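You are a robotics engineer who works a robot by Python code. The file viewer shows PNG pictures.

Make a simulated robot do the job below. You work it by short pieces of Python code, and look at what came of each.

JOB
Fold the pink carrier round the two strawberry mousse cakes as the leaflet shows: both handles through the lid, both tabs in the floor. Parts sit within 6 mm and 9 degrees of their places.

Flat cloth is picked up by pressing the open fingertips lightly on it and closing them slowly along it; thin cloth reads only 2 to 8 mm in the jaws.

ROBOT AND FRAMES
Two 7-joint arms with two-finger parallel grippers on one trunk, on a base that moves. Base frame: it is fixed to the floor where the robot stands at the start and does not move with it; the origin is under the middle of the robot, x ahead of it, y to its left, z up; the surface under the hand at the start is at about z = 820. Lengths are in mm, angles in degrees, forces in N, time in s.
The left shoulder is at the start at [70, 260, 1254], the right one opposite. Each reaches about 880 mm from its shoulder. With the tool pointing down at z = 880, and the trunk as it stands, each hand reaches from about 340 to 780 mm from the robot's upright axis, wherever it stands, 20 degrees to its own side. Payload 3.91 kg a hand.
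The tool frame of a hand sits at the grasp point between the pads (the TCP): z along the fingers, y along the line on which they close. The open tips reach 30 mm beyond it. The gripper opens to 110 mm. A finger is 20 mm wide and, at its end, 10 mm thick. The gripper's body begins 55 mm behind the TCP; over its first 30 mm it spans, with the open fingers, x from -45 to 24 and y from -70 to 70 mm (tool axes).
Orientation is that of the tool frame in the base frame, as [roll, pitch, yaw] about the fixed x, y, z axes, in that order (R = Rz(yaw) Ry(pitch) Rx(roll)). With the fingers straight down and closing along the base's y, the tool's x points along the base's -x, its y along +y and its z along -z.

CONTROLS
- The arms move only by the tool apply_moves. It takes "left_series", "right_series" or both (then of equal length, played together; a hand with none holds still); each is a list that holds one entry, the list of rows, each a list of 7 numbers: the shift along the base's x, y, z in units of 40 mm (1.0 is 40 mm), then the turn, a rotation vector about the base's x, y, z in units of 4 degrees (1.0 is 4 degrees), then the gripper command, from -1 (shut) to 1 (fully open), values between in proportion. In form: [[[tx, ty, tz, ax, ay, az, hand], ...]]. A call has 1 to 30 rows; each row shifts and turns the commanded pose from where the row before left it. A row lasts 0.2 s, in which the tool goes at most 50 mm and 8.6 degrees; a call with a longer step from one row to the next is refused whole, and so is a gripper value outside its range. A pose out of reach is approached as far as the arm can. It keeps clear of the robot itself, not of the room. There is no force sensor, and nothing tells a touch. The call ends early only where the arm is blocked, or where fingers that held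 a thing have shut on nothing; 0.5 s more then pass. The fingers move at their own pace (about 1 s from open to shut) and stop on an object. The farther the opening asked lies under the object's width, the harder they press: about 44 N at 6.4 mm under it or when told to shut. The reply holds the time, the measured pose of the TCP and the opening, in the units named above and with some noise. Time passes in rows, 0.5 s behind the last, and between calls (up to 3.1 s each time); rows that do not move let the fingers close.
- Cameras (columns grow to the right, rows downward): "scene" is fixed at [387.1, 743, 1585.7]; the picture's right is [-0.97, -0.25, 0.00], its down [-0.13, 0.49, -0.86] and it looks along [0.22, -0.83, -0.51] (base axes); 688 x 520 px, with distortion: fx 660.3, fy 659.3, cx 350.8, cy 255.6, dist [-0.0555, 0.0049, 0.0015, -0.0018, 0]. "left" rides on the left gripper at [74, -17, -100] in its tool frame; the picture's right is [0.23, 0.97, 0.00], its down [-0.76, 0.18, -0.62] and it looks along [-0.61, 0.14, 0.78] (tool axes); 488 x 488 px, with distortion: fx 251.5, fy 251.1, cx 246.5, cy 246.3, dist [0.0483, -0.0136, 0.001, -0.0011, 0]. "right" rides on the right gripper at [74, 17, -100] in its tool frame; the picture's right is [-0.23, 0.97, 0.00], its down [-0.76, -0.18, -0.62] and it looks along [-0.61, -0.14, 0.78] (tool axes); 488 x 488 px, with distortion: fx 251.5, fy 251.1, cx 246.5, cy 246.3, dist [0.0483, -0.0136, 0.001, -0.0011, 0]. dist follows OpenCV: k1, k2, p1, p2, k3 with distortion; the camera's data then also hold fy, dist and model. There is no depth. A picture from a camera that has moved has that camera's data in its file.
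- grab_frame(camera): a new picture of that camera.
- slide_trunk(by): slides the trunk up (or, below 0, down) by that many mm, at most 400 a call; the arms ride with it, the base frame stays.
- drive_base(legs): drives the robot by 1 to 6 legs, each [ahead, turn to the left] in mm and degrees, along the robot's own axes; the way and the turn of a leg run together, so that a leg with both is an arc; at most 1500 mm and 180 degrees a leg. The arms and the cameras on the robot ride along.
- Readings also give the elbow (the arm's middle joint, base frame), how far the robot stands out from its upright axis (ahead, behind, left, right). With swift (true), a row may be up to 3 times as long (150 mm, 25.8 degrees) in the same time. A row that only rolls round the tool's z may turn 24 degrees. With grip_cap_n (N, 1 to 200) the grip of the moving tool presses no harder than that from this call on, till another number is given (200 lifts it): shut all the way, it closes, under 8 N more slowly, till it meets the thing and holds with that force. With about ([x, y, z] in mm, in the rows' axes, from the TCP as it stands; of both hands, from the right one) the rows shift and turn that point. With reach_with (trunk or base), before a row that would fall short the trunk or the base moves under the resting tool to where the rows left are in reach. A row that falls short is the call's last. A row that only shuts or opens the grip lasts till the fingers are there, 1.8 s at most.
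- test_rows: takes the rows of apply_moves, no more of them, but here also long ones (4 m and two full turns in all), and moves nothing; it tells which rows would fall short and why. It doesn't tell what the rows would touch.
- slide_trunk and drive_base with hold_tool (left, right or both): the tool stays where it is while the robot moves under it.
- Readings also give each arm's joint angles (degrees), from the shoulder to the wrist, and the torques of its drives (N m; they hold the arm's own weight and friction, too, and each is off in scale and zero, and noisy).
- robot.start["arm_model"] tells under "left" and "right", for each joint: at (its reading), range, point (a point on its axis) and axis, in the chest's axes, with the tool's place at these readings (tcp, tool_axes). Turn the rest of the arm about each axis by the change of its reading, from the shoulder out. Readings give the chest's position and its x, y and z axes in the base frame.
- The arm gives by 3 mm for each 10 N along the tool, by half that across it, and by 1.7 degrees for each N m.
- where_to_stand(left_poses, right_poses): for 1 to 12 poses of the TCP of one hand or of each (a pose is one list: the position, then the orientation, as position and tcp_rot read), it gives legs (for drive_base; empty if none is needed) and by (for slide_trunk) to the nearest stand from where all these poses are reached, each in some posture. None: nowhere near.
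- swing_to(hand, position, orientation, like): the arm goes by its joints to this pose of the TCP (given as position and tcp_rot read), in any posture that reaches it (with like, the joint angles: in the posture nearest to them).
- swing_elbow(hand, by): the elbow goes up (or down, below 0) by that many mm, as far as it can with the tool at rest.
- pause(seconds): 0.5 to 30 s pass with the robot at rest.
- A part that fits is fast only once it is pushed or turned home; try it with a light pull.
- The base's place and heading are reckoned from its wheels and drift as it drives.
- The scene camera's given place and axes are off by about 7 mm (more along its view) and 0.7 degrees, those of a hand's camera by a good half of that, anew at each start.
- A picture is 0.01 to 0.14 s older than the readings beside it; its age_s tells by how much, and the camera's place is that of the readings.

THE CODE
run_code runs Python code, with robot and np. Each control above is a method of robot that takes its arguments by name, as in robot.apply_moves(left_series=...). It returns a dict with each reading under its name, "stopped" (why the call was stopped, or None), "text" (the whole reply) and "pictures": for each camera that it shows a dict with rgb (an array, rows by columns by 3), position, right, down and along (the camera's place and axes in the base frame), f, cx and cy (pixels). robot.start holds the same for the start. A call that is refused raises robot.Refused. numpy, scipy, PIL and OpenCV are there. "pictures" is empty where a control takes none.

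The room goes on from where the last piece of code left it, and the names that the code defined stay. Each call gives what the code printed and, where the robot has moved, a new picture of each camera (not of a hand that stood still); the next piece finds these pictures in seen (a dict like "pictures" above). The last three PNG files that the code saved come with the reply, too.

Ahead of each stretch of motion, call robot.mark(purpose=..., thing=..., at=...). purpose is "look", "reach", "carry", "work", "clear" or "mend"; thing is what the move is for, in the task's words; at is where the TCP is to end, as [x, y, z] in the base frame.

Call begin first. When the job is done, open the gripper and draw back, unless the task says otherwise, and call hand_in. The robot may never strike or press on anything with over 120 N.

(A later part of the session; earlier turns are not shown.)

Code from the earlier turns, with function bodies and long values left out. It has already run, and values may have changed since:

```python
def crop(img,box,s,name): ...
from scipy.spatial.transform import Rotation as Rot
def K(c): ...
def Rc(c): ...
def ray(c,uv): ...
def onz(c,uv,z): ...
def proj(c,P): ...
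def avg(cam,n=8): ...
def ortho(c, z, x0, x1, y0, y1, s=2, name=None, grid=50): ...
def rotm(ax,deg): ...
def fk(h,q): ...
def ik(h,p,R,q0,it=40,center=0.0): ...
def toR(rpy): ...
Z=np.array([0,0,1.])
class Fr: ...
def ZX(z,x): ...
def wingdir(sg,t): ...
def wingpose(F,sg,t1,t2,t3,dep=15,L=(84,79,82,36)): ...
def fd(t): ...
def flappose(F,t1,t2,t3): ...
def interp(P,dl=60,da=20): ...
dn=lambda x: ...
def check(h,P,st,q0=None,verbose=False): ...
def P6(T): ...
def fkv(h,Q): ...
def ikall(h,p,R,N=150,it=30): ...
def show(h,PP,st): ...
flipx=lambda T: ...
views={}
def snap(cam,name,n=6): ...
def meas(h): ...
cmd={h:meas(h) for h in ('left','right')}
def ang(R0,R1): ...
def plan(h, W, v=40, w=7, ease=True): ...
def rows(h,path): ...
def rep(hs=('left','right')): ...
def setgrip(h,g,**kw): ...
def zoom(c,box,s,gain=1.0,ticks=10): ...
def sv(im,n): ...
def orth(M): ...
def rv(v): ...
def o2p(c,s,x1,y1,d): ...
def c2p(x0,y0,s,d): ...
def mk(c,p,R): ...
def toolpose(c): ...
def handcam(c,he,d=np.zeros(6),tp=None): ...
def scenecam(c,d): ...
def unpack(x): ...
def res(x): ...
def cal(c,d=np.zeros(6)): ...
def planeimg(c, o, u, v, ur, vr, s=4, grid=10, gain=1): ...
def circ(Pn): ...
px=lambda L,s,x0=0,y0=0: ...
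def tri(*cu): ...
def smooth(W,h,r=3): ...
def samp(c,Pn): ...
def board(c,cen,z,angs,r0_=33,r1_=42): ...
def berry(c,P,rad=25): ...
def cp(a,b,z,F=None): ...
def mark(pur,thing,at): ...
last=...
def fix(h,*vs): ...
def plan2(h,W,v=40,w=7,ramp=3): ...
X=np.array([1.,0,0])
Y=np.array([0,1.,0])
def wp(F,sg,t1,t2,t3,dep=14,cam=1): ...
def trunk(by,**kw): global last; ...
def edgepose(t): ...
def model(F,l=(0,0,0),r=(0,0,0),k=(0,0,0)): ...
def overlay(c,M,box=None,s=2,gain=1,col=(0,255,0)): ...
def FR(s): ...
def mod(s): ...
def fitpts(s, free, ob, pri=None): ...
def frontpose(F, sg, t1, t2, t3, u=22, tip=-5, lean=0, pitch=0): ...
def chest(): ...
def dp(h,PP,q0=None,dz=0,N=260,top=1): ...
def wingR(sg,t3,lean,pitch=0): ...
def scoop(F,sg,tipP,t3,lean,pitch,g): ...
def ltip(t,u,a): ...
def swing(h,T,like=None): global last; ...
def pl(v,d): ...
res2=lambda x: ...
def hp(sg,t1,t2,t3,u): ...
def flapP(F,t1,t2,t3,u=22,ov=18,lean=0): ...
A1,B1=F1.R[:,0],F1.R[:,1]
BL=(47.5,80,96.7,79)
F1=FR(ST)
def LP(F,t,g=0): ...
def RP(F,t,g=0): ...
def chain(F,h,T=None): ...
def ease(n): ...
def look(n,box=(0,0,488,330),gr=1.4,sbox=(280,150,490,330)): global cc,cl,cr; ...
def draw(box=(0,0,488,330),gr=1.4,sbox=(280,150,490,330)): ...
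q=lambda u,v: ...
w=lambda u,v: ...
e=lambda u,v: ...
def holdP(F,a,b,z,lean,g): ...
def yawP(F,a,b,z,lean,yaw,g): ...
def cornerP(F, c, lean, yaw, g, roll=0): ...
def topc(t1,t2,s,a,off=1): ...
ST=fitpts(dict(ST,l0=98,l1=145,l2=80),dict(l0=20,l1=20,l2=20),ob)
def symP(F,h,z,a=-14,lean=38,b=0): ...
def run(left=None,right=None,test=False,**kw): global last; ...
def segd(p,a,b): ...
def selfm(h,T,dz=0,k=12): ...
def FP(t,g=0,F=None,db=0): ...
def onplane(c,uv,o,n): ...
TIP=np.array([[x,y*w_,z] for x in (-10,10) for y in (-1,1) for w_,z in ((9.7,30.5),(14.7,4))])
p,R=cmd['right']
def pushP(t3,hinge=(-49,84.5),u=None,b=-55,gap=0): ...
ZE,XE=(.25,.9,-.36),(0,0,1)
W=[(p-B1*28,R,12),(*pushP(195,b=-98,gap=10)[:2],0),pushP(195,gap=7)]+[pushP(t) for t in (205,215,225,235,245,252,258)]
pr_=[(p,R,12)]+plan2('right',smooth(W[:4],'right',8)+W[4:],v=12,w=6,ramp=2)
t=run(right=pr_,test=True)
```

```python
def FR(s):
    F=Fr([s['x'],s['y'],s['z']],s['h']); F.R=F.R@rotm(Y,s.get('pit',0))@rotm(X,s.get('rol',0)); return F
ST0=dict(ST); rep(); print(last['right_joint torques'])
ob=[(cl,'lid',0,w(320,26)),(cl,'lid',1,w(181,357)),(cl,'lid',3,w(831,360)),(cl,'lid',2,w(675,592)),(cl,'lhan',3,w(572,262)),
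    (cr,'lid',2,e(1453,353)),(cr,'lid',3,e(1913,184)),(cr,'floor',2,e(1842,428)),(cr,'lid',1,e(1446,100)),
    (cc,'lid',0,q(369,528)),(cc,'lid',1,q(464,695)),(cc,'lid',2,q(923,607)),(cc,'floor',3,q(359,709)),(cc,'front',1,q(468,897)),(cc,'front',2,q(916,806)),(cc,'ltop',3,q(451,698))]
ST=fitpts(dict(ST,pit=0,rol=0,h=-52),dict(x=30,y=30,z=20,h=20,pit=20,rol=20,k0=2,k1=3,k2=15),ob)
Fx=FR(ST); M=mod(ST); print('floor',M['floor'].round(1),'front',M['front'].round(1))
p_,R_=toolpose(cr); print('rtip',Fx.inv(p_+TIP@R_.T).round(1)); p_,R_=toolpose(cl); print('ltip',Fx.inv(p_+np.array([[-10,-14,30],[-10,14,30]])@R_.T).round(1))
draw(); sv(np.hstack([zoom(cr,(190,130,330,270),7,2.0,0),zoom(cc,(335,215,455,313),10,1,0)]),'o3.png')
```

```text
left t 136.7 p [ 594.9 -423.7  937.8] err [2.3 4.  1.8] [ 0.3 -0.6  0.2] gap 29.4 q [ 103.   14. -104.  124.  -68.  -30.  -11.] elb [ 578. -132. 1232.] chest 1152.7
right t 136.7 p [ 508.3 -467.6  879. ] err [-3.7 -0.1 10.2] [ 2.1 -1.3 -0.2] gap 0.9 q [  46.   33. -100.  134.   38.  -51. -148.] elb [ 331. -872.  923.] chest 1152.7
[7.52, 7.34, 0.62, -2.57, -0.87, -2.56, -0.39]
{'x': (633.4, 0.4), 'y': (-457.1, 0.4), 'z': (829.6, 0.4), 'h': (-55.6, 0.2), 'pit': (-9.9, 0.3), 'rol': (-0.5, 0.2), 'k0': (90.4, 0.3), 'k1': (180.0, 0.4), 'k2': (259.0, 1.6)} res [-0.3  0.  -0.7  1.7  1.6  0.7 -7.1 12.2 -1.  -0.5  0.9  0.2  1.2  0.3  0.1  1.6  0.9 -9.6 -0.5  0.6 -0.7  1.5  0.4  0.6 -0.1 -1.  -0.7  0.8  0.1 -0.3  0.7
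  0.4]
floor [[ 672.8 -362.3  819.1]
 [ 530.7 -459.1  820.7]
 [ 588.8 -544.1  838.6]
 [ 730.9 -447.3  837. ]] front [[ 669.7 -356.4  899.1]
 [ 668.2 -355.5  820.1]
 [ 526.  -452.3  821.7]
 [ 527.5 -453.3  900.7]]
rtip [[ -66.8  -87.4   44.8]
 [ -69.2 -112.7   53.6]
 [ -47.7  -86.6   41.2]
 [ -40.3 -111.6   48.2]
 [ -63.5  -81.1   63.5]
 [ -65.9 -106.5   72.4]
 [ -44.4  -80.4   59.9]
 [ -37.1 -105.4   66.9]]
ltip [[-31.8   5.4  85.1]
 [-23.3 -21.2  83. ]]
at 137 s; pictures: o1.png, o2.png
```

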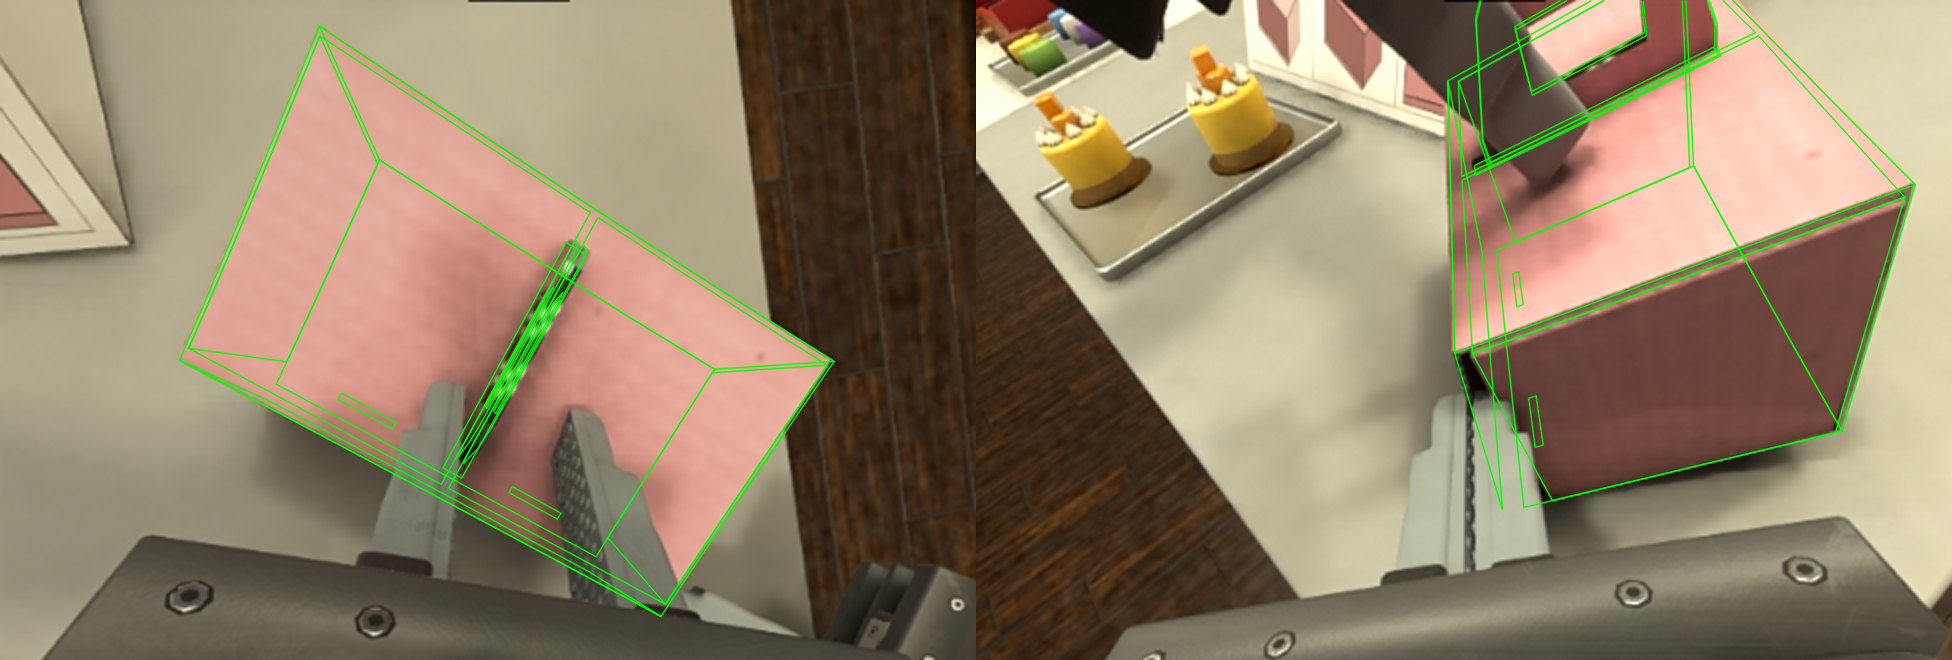

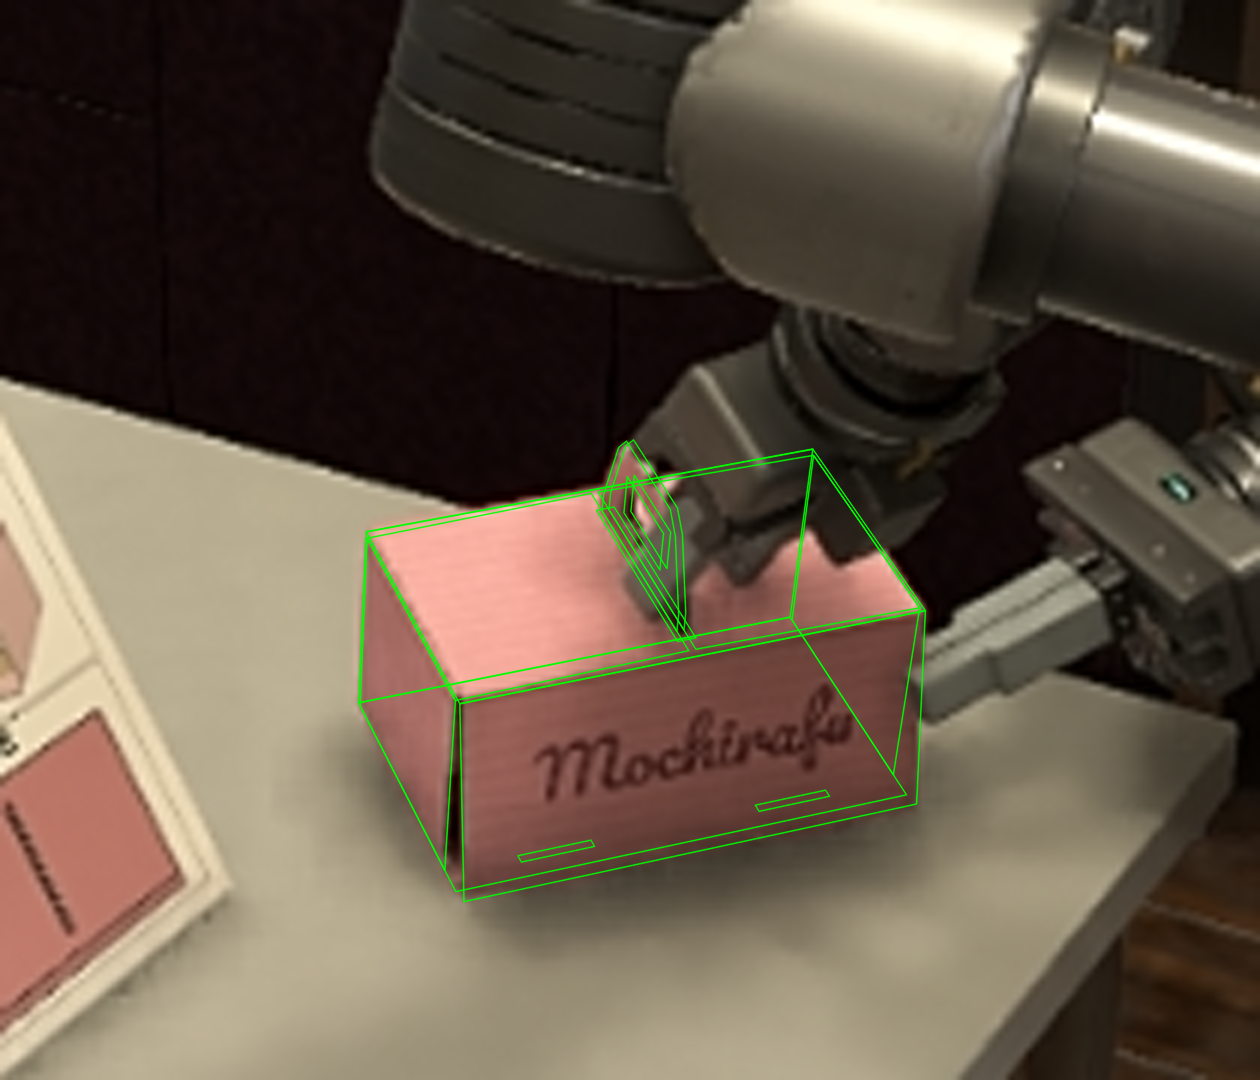

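```python
Fy=Fr(Fx.O,ST['h']); Ax,Bx=Fy.R[:,0],Fy.R[:,1]
pL,RL=cmd['left']; pR,RR=cmd['right']
print('errs in box axes',(meas('left')[0]-pL)@Fy.R,(meas('right')[0]-pR)@Fy.R)
dl=15*Ax+1.5*Bx; dr=8.5*Ax+9.5*Z-1.5*Bx
pl_=[(pL+dl*s,RL,28) for s in ease(7)]; pr_=[(pR+dr*s,RR,0) for s in ease(7)]
pl_+=[(pL+dl+3*Bx*s,RL,28) for s in ease(4)]; pr_+=[(pR+dr-Bx*d,RR,0) for d in (1.5,3.5,6,11,17,20)]
t=run(left=pl_,right=pr_,test=True)
if 'short' not in t['text']:
    mark('mend','pink carrier',pr_[-1][0])
    run(left=pl_,right=pr_)
    fe=M['floor'][:2].mean(0); ST.update(pit=0,rol=0,z=820.7,x=(fe+57*Ax)[0],y=(fe+57*Ax)[1],k1=178,k2=240); look(40)
```

```text
errs in box axes [-1.98081758  4.15295961  1.78967431] [-1.95675602 -3.11092281 10.15588536]
13 rows: every row is in reach
left t 139.6 p [ 603.1 -438.3  938.5] err [-1.7 -0.8  2.5] [-0.6  0.4 -0.2] gap 28.5 q [ 102.   14. -103.  121.  -66.  -29.  -15.] elb [ 580. -136. 1224.] chest 1152.0
right t 139.6 p [ 502.5 -486.2  879.3] err [3.5 0.4 1. ] [ 1.  -0.4 -0.4] gap 0.9 q [  48.   36. -102.  137.   38.  -52. -148.] elb [ 325. -888.  930.] chest 1152.0
at 140 s; pictures: scene, right, left, o1.png, o2.png
```

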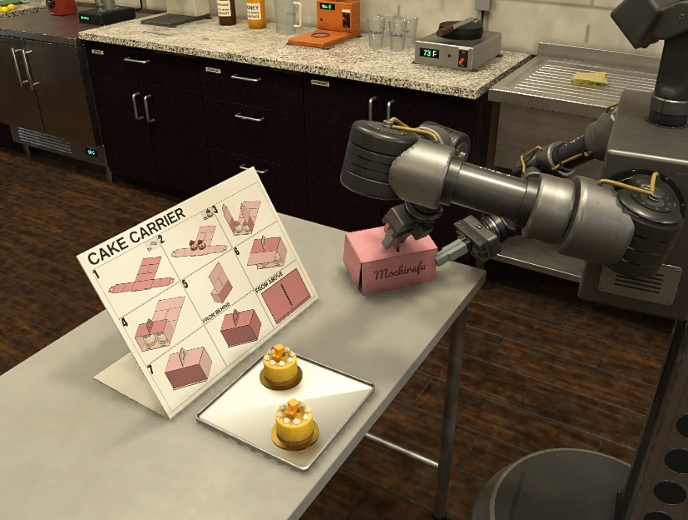

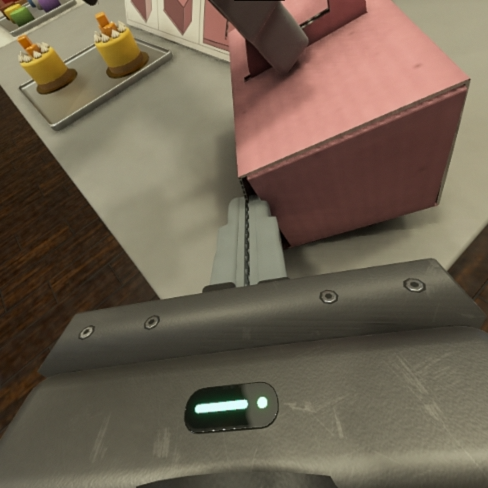

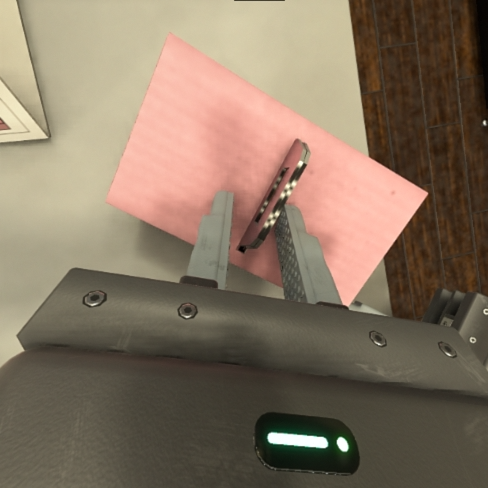

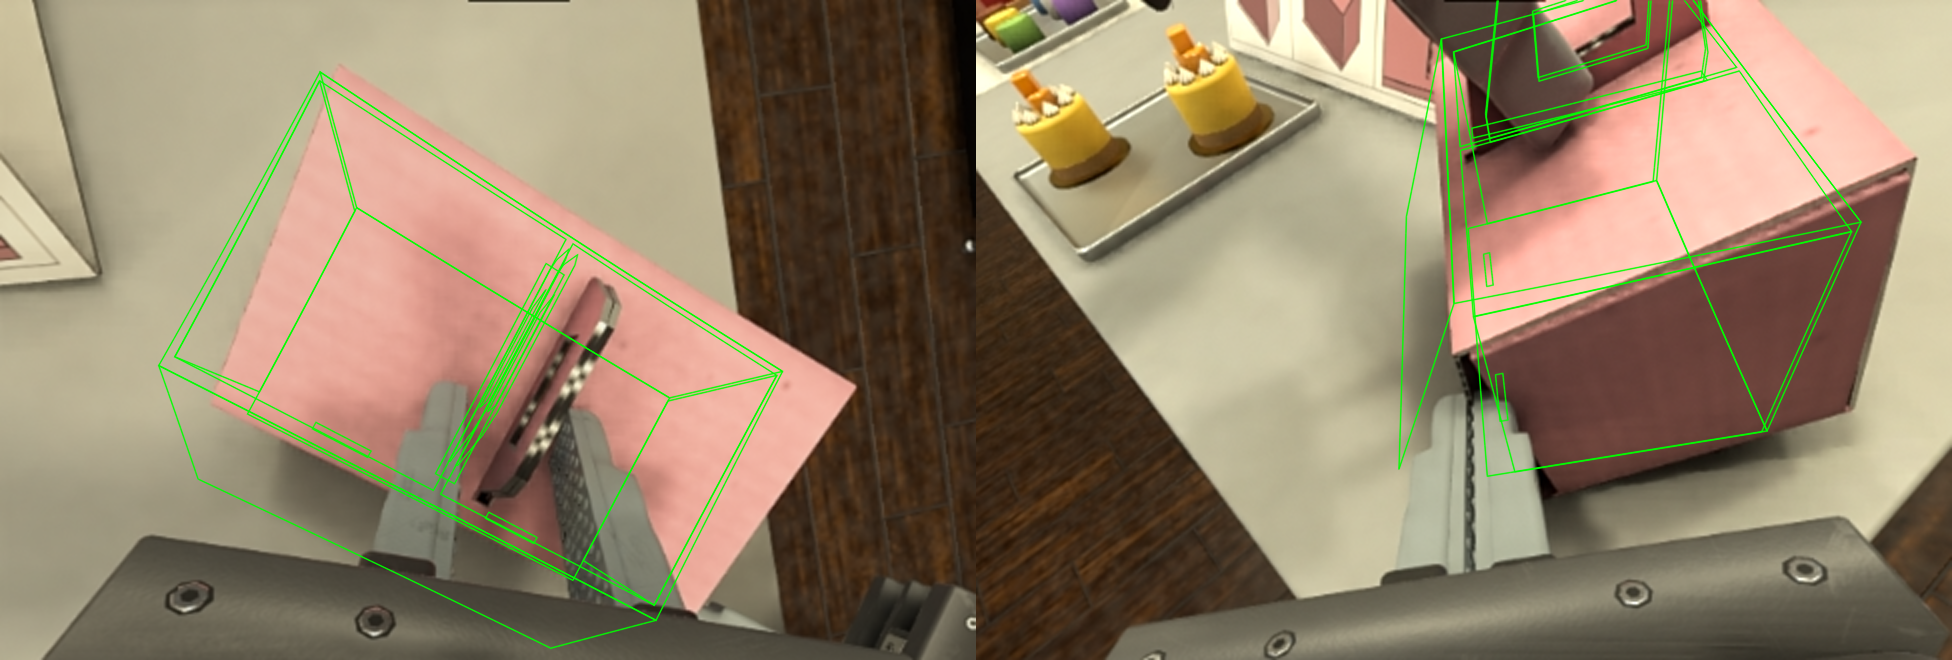

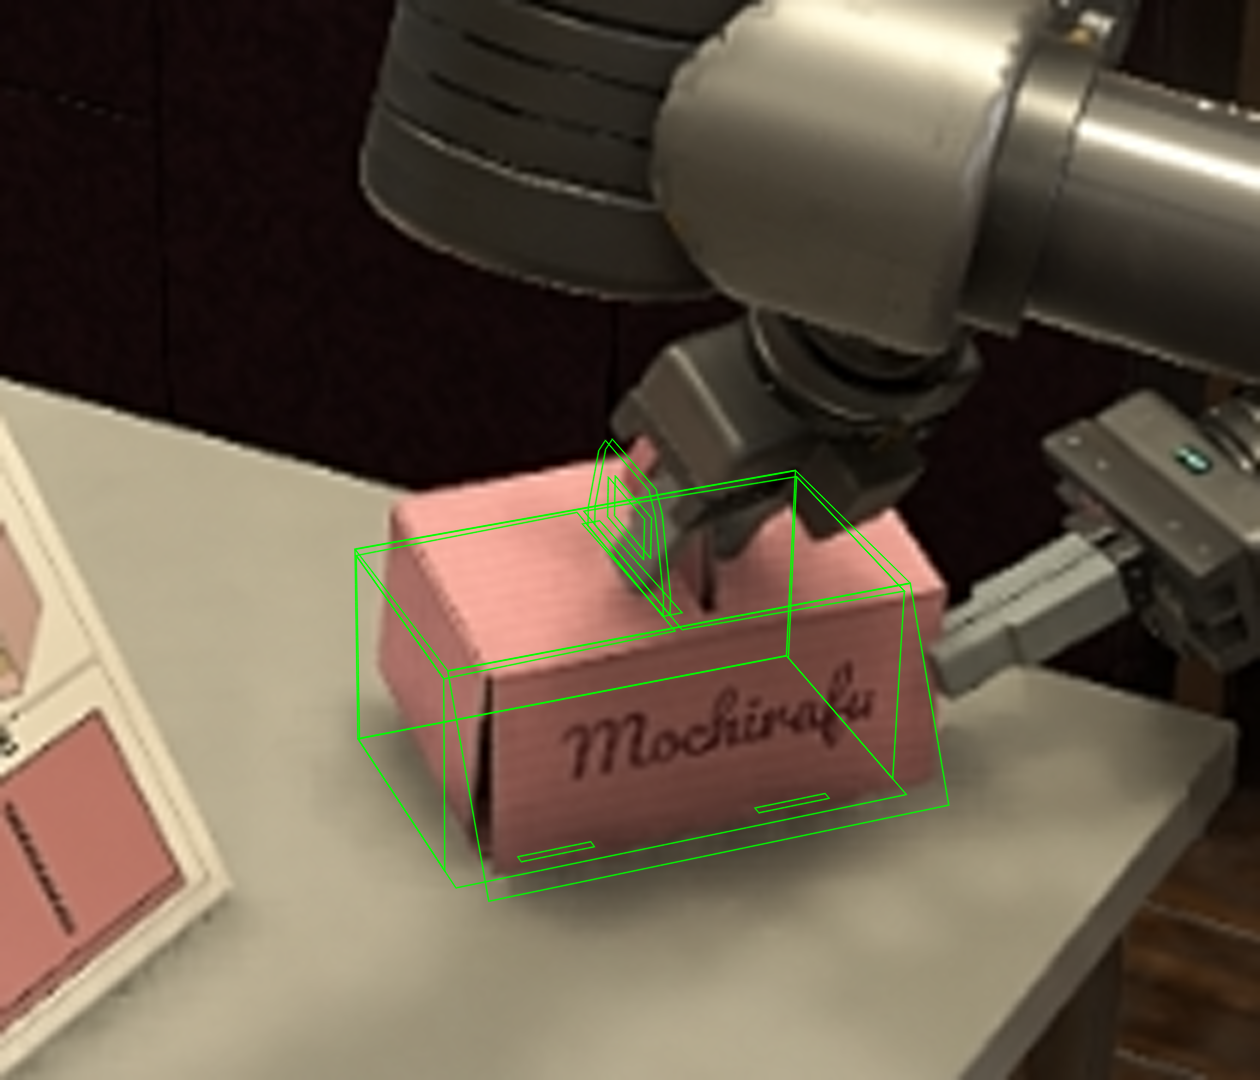

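```python
ob=[(cl,'lid',0,w(339,64)),(cl,'lid',1,w(212,403)),(cl,'lid',3,w(857,386)),(cl,'lhan',3,w(607,322)),
    (cr,'lid',2,e(1454,356)),(cr,'lid',3,e(1917,157)),(cr,'floor',2,e(1854,408)),
    (cc,'lid',0,q(391,498)),(cc,'lid',1,q(495,675)),(cc,'lid',2,q(944,587)),(cc,'floor',3,q(378,674)),(cc,'front',1,q(494,876)),(cc,'front',2,q(938,781)),(cc,'ltop',3,q(482,677))]
ST=fitpts(dict(ST,pit=-10,k1=180,k2=259),dict(x=30,y=30,z=20,h=20,pit=20,rol=20,k0=2,k1=3,k2=15),ob)
Fx=FR(ST); M=mod(ST); print('floor',M['floor'].round(1),'front',M['front'].round(1))
p_,R_=toolpose(cr); print('rtip',Fx.inv(p_+np.array([[10,0,30],[-10,0,30]])@R_.T).round(1),(Fx.R.T@R_).round(2)); p_,R_=toolpose(cl); print('ltip',Fx.inv(p_+np.array([[-10,-14,30],[-10,14,30]])@R_.T).round(1))
def panelT(s):
    F=FR(s); return F.T(np.array([BL[0],0,0])+BL[1]*fd(s['k0'])+BL[2]*fd(s['k1']),np.c_[fd(s['k2']),Y,np.cross(fd(s['k2']),Y)])
fe=M['floor'][:2].mean(0); Ax=rotm(Z,ST['h'])[:,0]; c_=fe+57*Ax
SE=dict(ST,x=c_[0],y=c_[1],z=820.7,pit=0,rol=0,h=-38.0,k1=179.5,k2=236)
po,Ro=panelT(ST); pm,Rm=toolpose(views['R40']); rel=(Ro.T@(pm-po),Ro.T@Rm); print('grip in panel',rel[0]+30*rel[1][:,2],rel[1].round(2))
def mixs(a,b,f,g): return {k:a[k]+(b[k]-a[k])*(g if k=='h' else f) for k in a}
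def attach(s): po,Ro=panelT(s); return po+Ro@rel[0],Ro@rel[1]
n=14; ff=np.r_[ease(9),np.ones(n-9)]; gg=np.r_[np.zeros(3),ease(n-3)]
e0=(cmd['right'][0]-pm,Rot.from_matrix(cmd['right'][1]@Rm.T).as_rotvec())
pr_=[];pl_=[]
lrel=Fx.inv(cmd['left'][0]+cmd['left'][1]@[-10,0,30]); print('lrel',lrel)
for i,(f_,g_) in enumerate(zip(ff,gg)):
    s=mixs(ST,SE,f_,g_); a,b=attach(s); k=max(0,1-(i+1)/3); pr_.append((a+e0[0]*k,Rot.from_rotvec(e0[1]*k).as_matrix()@b,0))
    c=FR(s).p(lrel+(np.array([-28,0,85])-lrel)*min(1,(i+1)/5)); pl_.append((c-cmd['left'][1]@[-10,0,30],cmd['left'][1],28))
print(np.array(rows('right',pr_)).round(2)); print(np.array(rows('left',pl_))[:,:3].round(2).T)
t=run(left=pl_,right=pr_,test=True); print(SE)
```

```text
{'x': (631.1, 0.4), 'y': (-477.1, 0.4), 'z': (833.1, 0.4), 'h': (-54.8, 0.1), 'pit': (-12.9, 0.2), 'rol': (-0.2, 0.2), 'k0': (90.7, 0.2), 'k1': (180.4, 0.4), 'k2': (256.2, 1.4)} res [ 0.  -0.2 -1.4  0.5  0.7  2.3 -0.7 -0.3  0.7 -0.3  0.3  0.3  0.   0.3  0.4  0.4 -0.7  1.2  0.5  0.4  0.1 -1.7 -0.3  0.4 -0.3  0.   0.6 -0.2]
floor [[ 669.3 -382.2  820.1]
 [ 528.7 -481.3  820.7]
 [ 587.5 -564.5  844. ]
 [ 728.  -465.4  843.5]] front [[ 663.1 -373.   898.9]
 [ 662.2 -372.1  819.9]
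 [ 521.6 -471.3  820.4]
 [ 522.5 -472.1  899.4]]
rtip [[-55.3 -81.7  62. ]
 [-59.5 -88.5  43.7]] [[ 0.21  0.97 -0.09]
 [ 0.34  0.02  0.94]
 [ 0.92 -0.23 -0.33]]
ltip [[-26.   17.8  83.4]
 [-18.1  -9.1  81.9]]
grip in panel [ 30.17156877 -82.6079746    0.01739934] [[-0.94 -0.01  0.34]
 [ 0.34  0.02  0.94]
 [-0.01  1.   -0.01]]
lrel [-21.67076316   3.72884283  79.4425748 ]
[[ 0.03 -0.01  0.02  0.5   0.27 -0.04 -1.  ]
 [ 0.03 -0.01  0.02  0.74  0.43 -0.04 -1.  ]
 [ 0.04 -0.01  0.02  0.92  0.56 -0.04 -1.  ]
 [ 0.02 -0.06  0.02  0.96  0.68  0.2  -1.  ]
 [ 0.02 -0.09  0.02  0.99  0.73  0.3  -1.  ]
 [ 0.03 -0.11  0.02  0.93  0.72  0.39 -1.  ]
 [ 0.03 -0.12  0.02  0.8   0.65  0.45 -1.  ]
 [ 0.04 -0.12  0.01  0.6   0.53  0.5  -1.  ]
 [ 0.04 -0.12  0.01  0.38  0.36  0.51 -1.  ]
 [ 0.03 -0.1   0.   -0.    0.    0.5  -1.  ]
 [ 0.03 -0.09  0.   -0.    0.    0.45 -1.  ]
 [ 0.03 -0.08  0.   -0.   -0.    0.39 -1.  ]
 [ 0.02 -0.06  0.   -0.    0.    0.3  -1.  ]
 [ 0.02 -0.04  0.    0.   -0.    0.2  -1.  ]]
[[-0.02 -0.01 -0.   -0.01 -0.01  0.02  0.02  0.01  0.   -0.02 -0.01 -0.01 -0.01 -0.01]
 [-0.   -0.02 -0.03 -0.05 -0.05 -0.07 -0.07 -0.05 -0.04 -0.02 -0.02 -0.01 -0.01 -0.01]
 [ 0.01  0.01  0.01  0.01  0.01 -0.02 -0.02 -0.01 -0.01  0.    0.    0.    0.    0.  ]]
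14 rows: every row is in reach
{'x': np.float64(631.8864124557786), 'y': np.float64(-478.3168331798985), 'z': 820.7, 'h': -38.0, 'l0': 90, 'l1': 179, 'l2': 90, 'r0': 90, 'r1': 179, 'r2': 90, 'k0': np.float64(90.72047190700513), 'k1': 179.5, 'k2': 236, 'pit': 0, 'rol': 0}
at 140 s; pictures: scene
```

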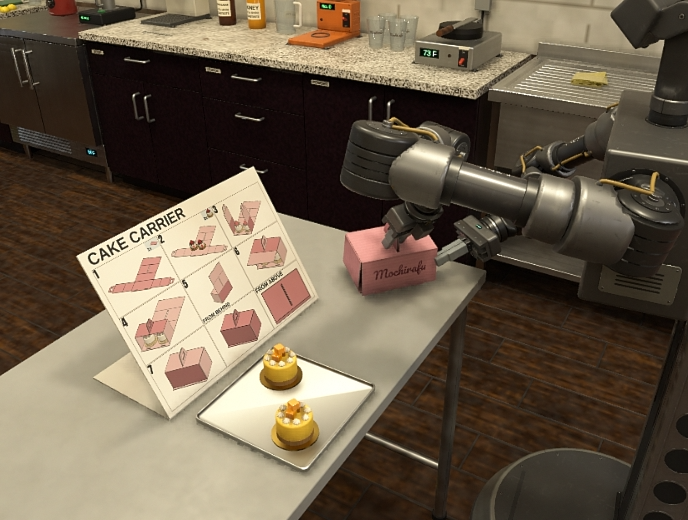

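```python
mark('mend','pink carrier',pr_[-1][0])
run(left=pl_,right=pr_); ST=dict(SE); look(41); print(last['left_joint torques'],last['right_joint torques'])
```

```text
left t 142.8 p [ 602.4 -455.7  936.8] err [-0.3 -0.2  0.8] [-0.2  0.2 -0.1] gap 28.5 q [ 102.   11. -103.  118.  -67.  -29.  -14.] elb [ 582. -157. 1227.] chest 1151.9
right t 142.8 p [ 517.6 -527.2  882.4] err [ 2.   0.9 -2.4] [-0.  0.  0.] gap 0.9 q [  71.   49. -112.  124.   10.   -6.  -85.] elb [ 329. -958. 1056.] chest 1151.9
[22.04, 1.15, 7.12, -1.18, 0.51, -0.66, -0.25] [15.31, 4.91, 7.42, 5.11, 2.02, 0.7, 0.11]
at 143 s; pictures: scene, right, left, o1.png, o2.png
```

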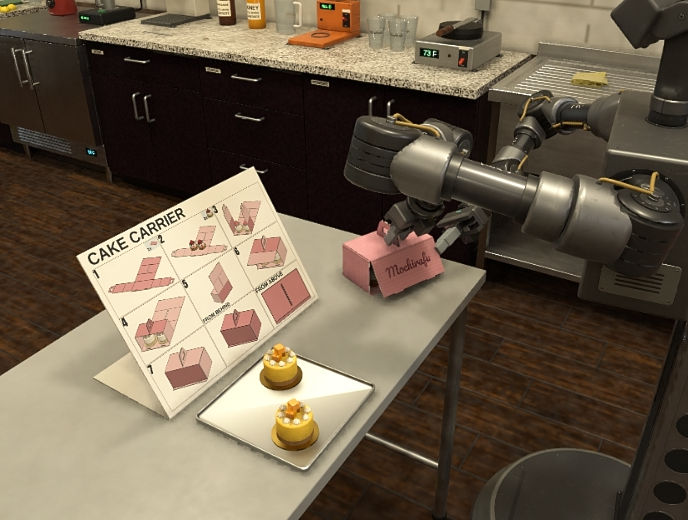

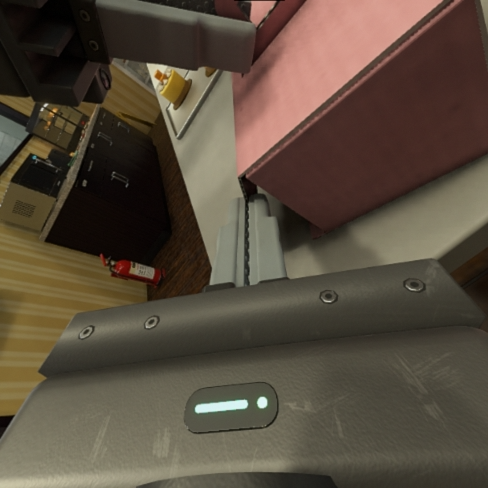

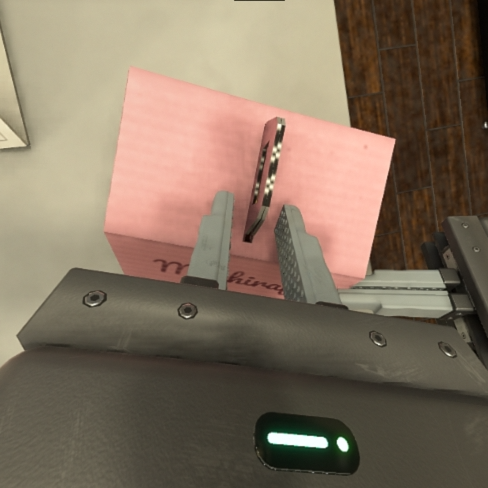

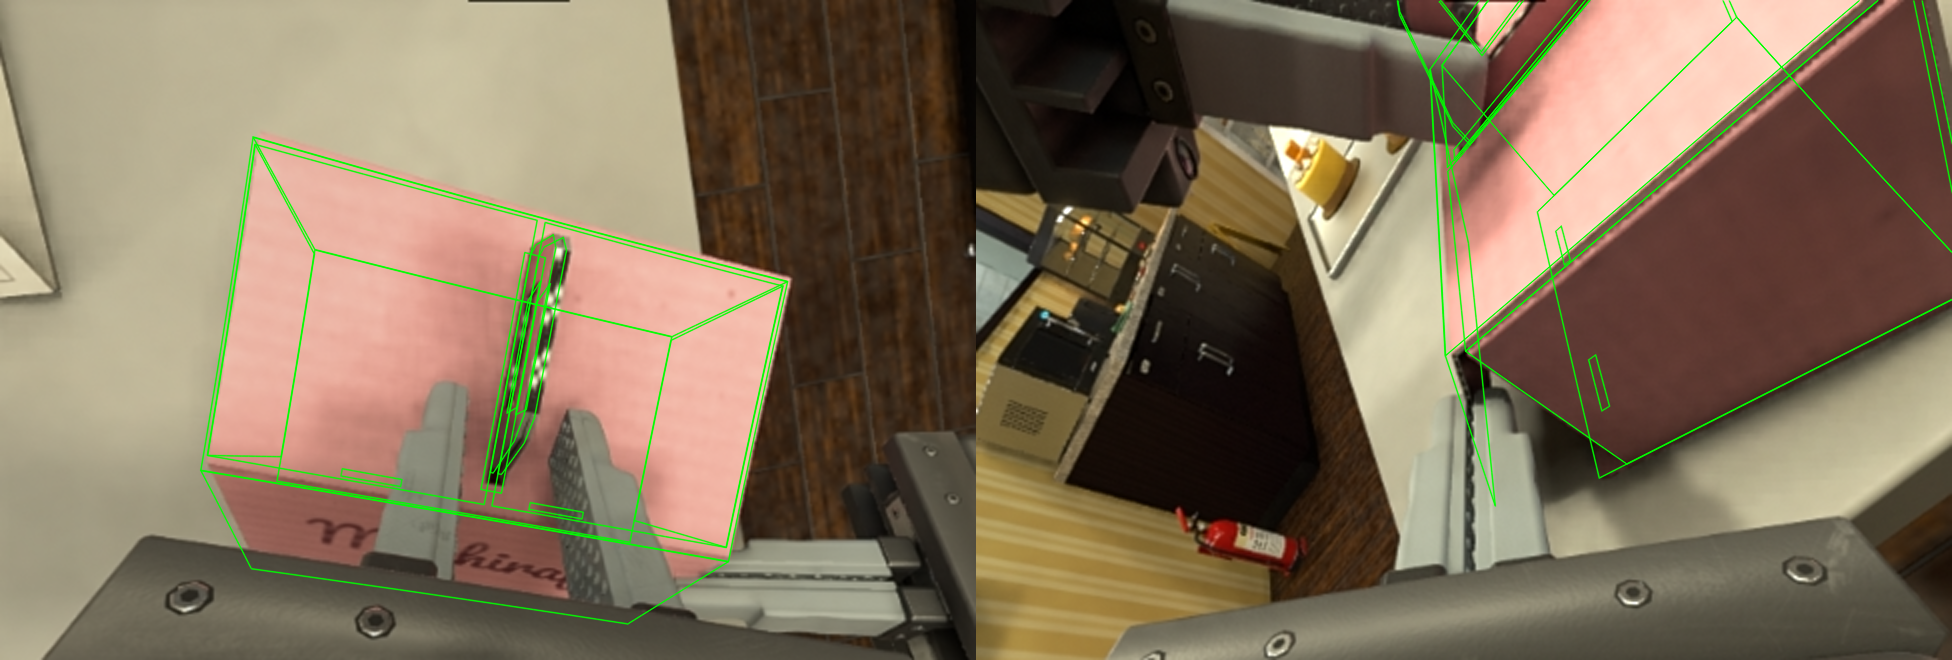

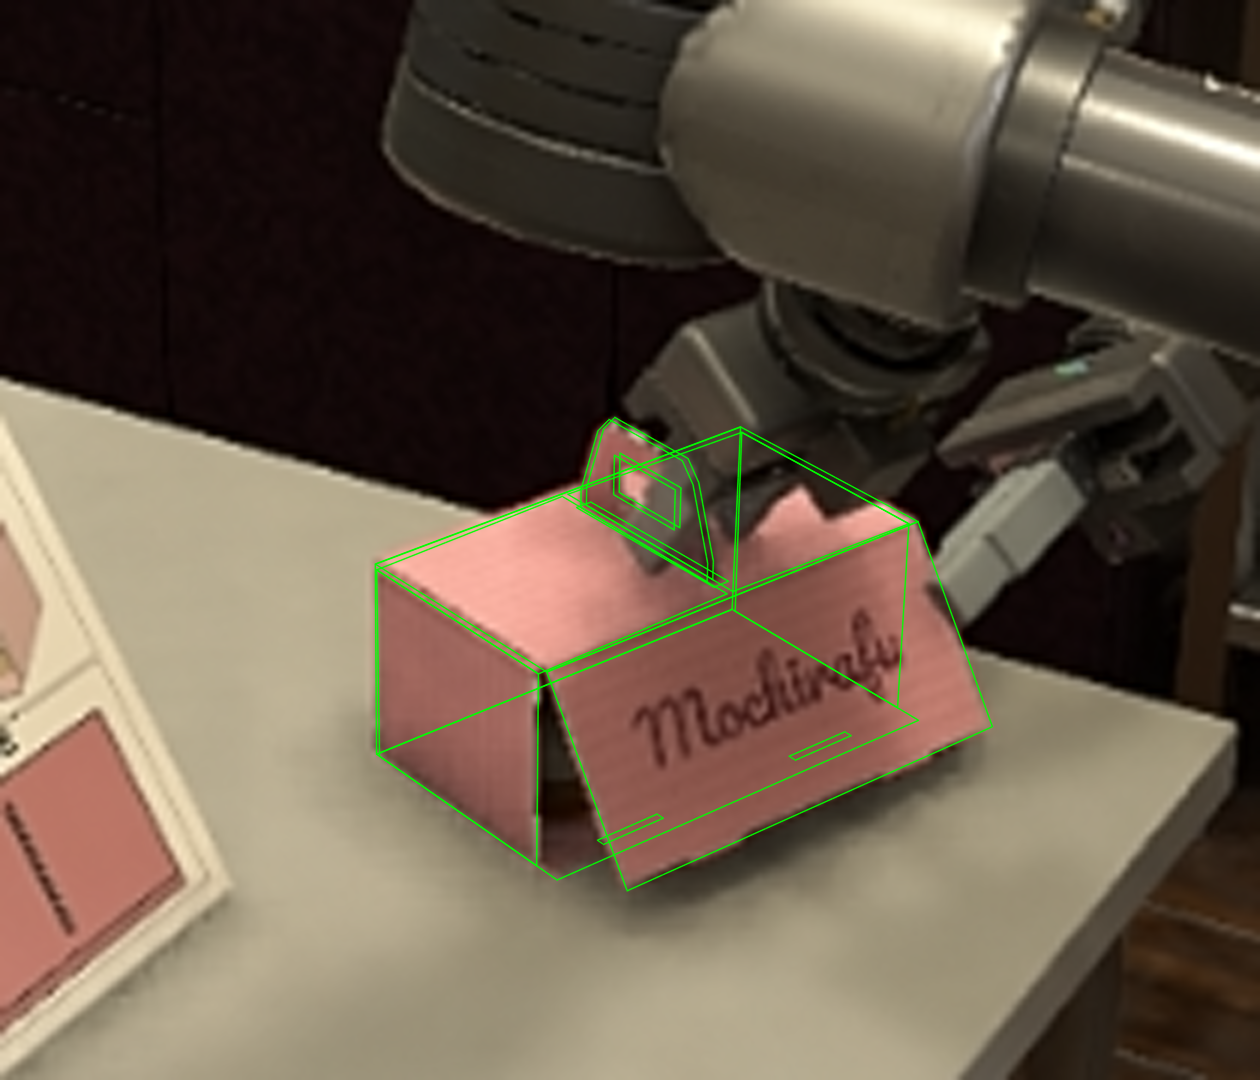

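```python
fix('right',views['R41']); F2=FR(ST); A2,B2=F2.R[:,0],F2.R[:,1]
def tipP(c,z,x=(0,0,1),g=0): R=ZX(z,x); return (*F2.T(np.array(c,float)-28*R[:,2],R),g)
p,R=cmd['right']
W=[(p-B2*20,R,14),tipP([-98,-104,56],(.2,.92,-.3),(0.1,0,1),14)]
pr_=[(p,R,14)]+[(a,b,14) for a,b,g in plan2('right',smooth(W,'right',5),v=10,w=6,ramp=2)]
t=run(right=pr_,test=True)
if 'short' not in t['text']:
    mark('reach','front of the pink carrier',pr_[-1][0])
    run(right=pr_); ST.update(k2=221); look(42)
    _mod=mod
    def modc(s):
        M=_mod(s); F=FR(s); th=np.radians(np.arange(0,360,15))
        for sg in (1,-1): M['cake%d'%sg]=F.O+np.c_[37.7*np.cos(th),sg*42.5+37.7*np.sin(th),np.full(len(th),2.5)]@F.R.T
        return M
    Mc={k:v for k,v in modc(ST).items() if k[:4] in('cake','slot','floo')}
    sv(np.hstack([zoom(cr,(200,60,420,300),4,3,0),overlay(cr,Mc,(200,60,420,300),4,3)]),'o3.png')
    sv(np.hstack([zoom(cc,(340,240,410,310),12,1.8,0),overlay(cc,modc(ST),(340,240,410,310),12,1.8)]),'o2.png')
```

```text
fix right [ 1.4 -0.5 -2.2]
11 rows: every row is in reach
right t 145.9 p [ 469.9 -517.2  887. ] err [-0.2 -0.2  1.8] [-0.1  0.2  0.2] gap 13.5 q [  46.   45. -105.  142.   38.  -43. -145.] elb [ 288. -926.  948.] chest 1152.5
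at 146 s; pictures: scene, right, o1.png, o3.png, o2.png
```

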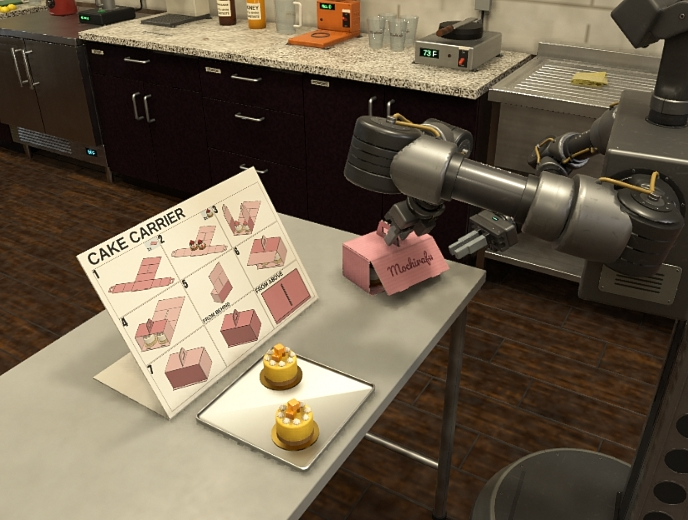

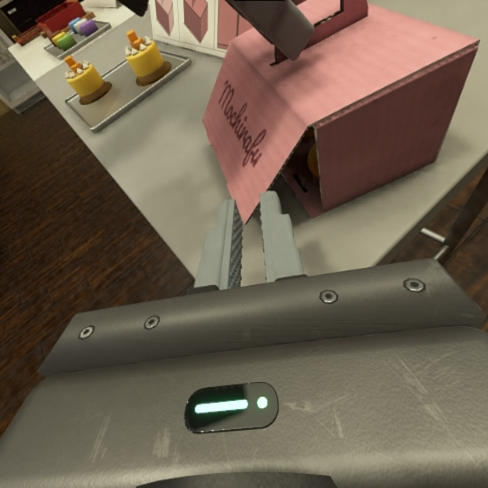

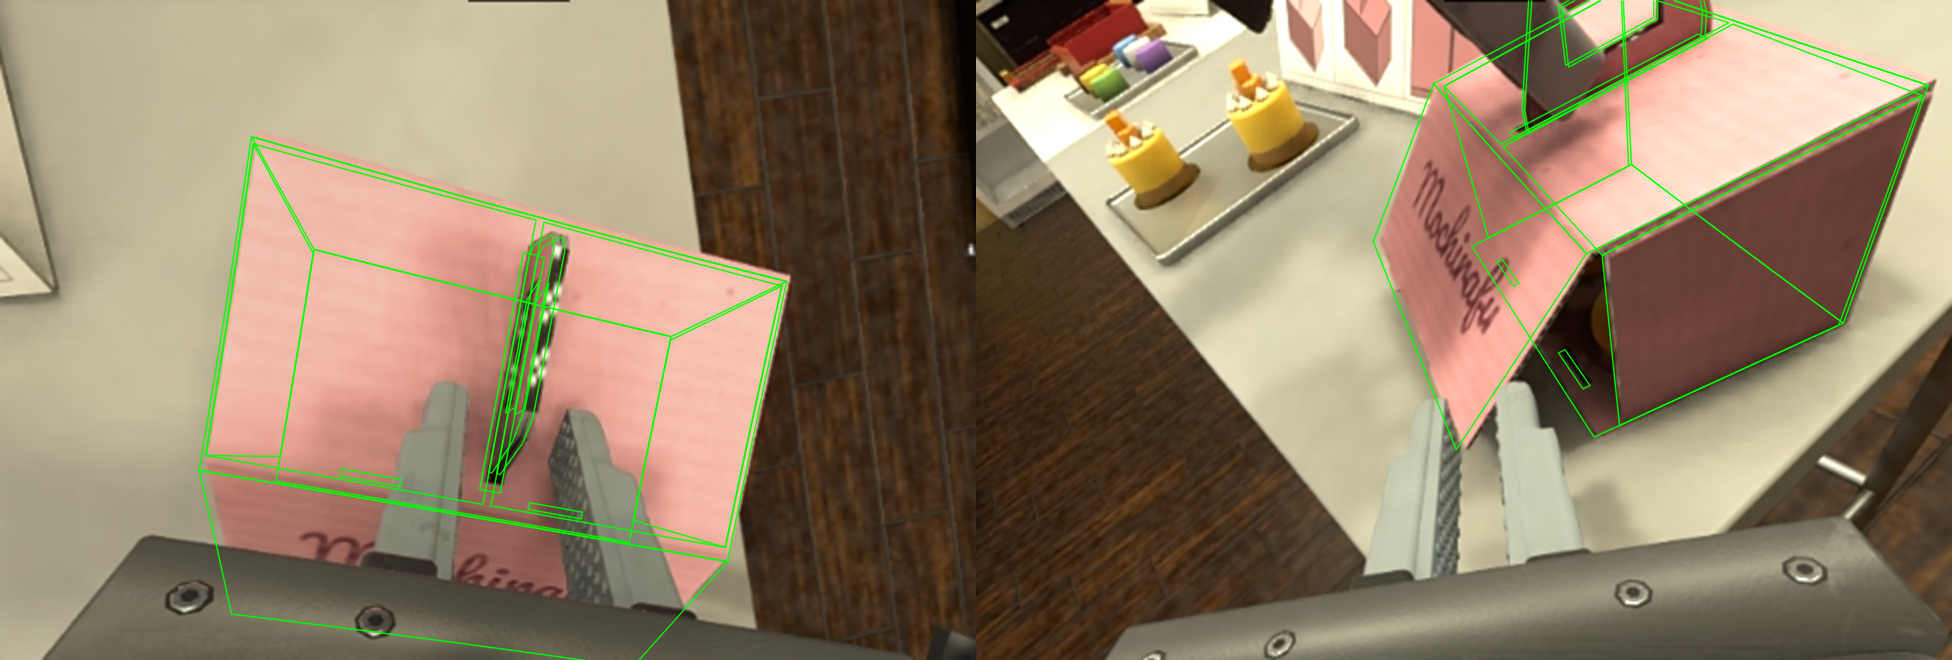

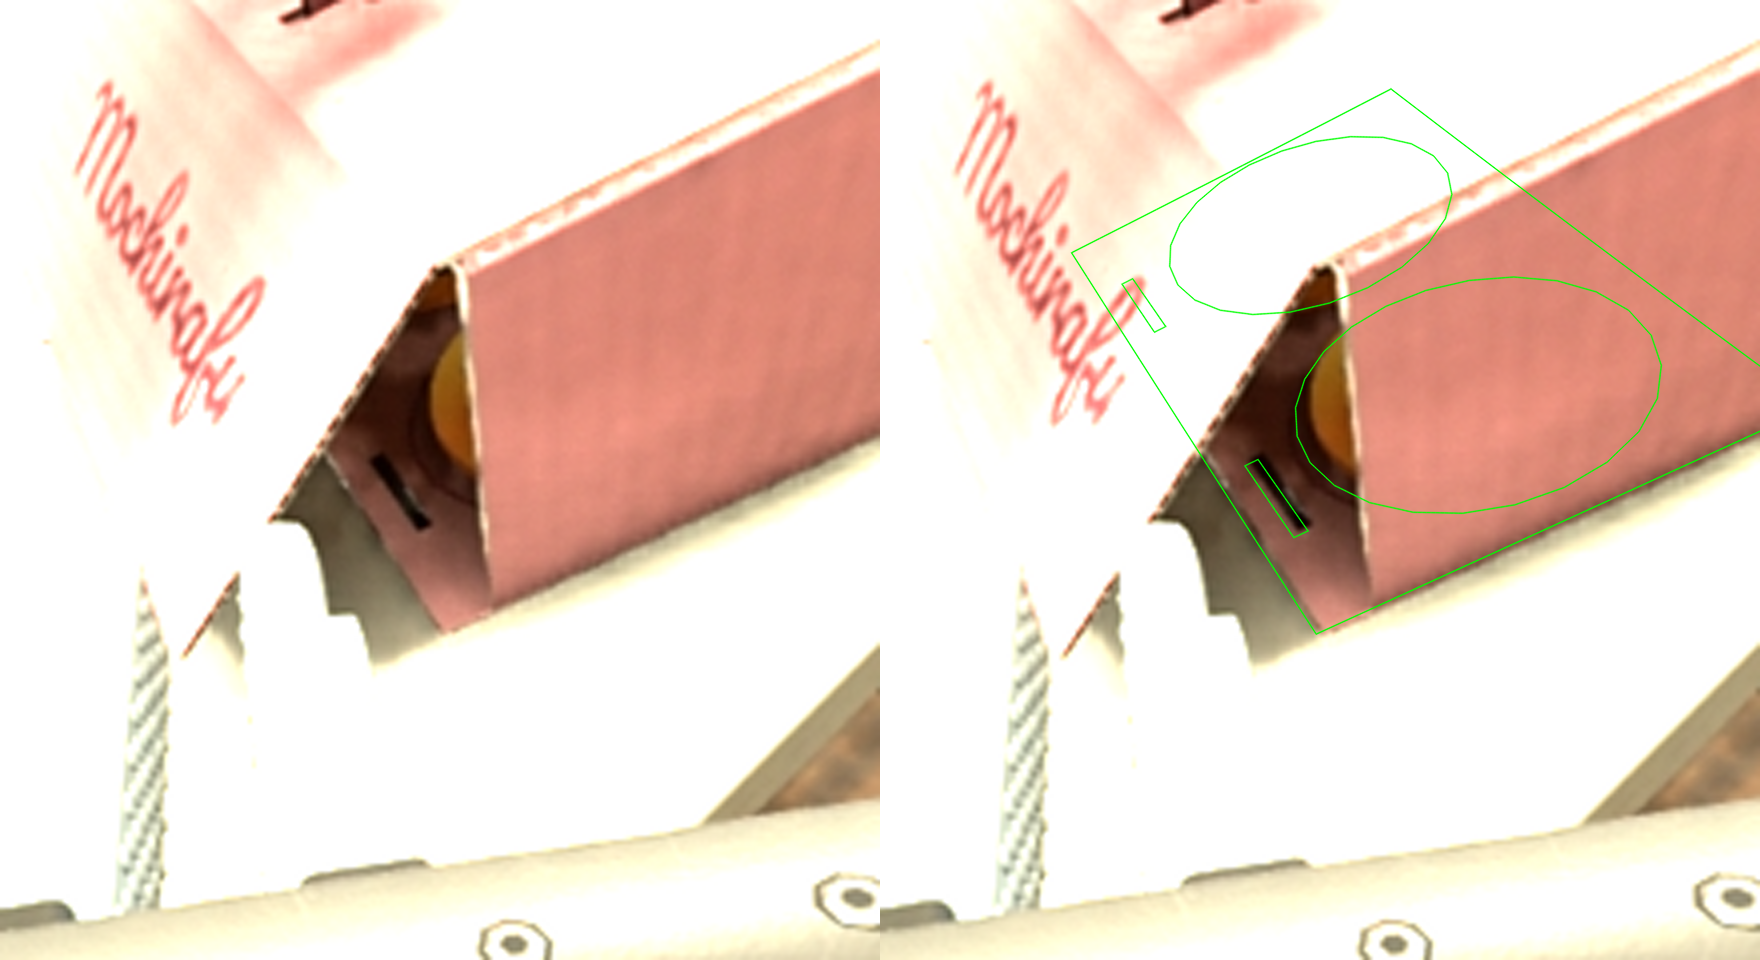

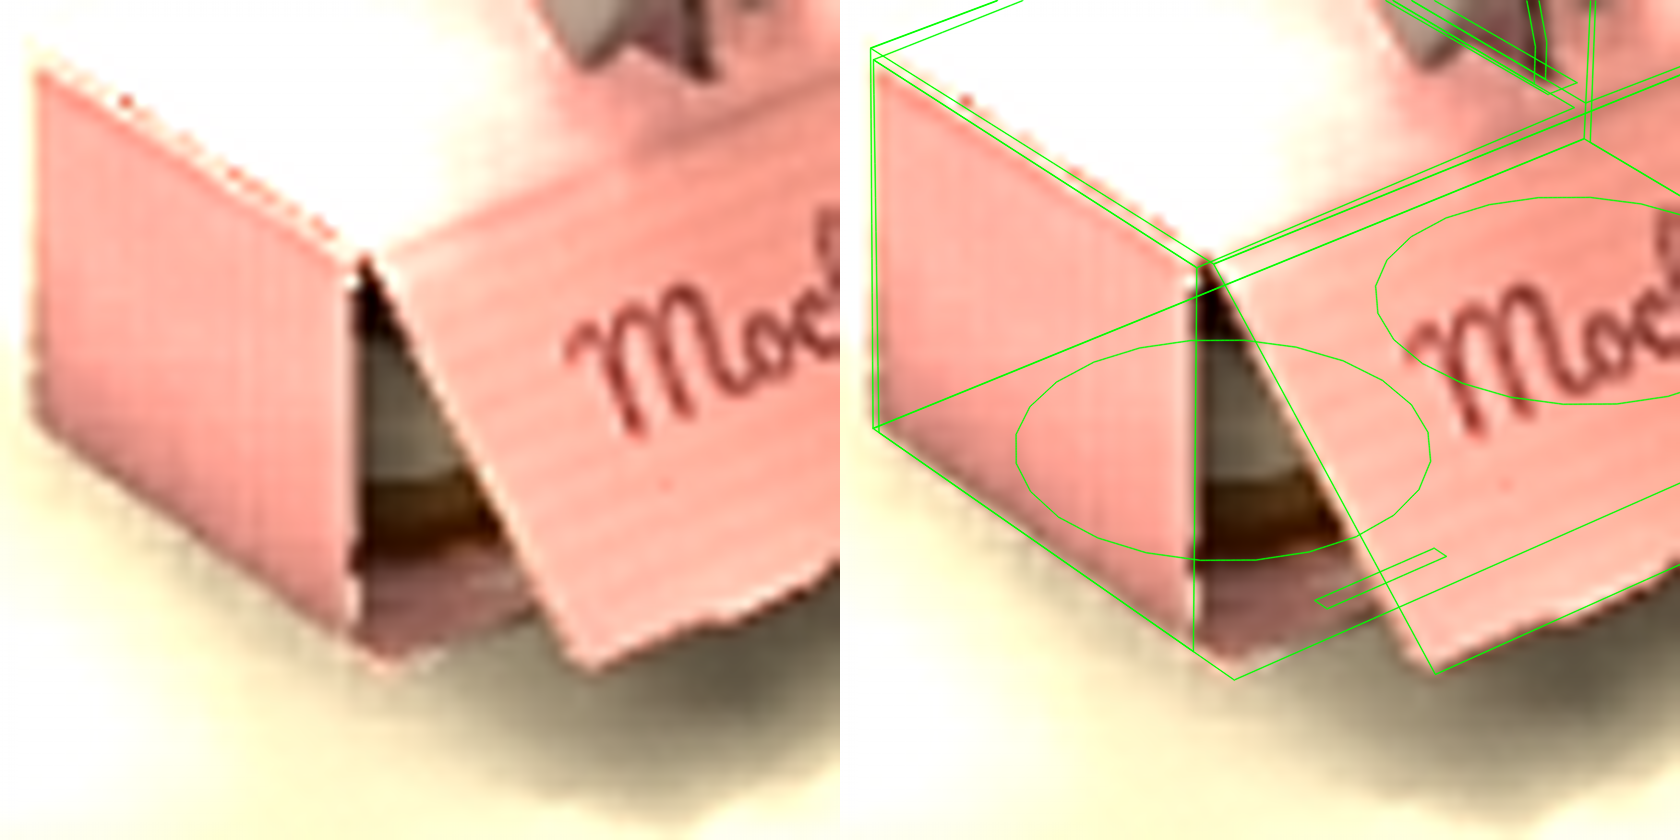

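```python
cr=cal(snap('right','R42b',40)); cc=cal(snap('scene','S42b',30))
def gam(c,g=2.2,k=1.0): d=dict(c); d['rgb']=(255*(np.clip(c['rgb']*k,0,255)/255)**(1/g)).astype(np.float32); return d
sv(np.hstack([planeimg(gam(cr,1.6,2.5),F2.O+[0,0,1],-B2,A2,(-30,100),(-70,30),8),planeimg(gam(cc,1.3,1.5),F2.O+[0,0,1],-B2,A2,(-100,0),(-70,30),8)]),'o1.png')
sv(zoom(gam(cr,1.6,2.5),(275,115,335,225),9,1,10),'o2.png')
```

```text
at 146 s; pictures: o1.png, o2.png
```

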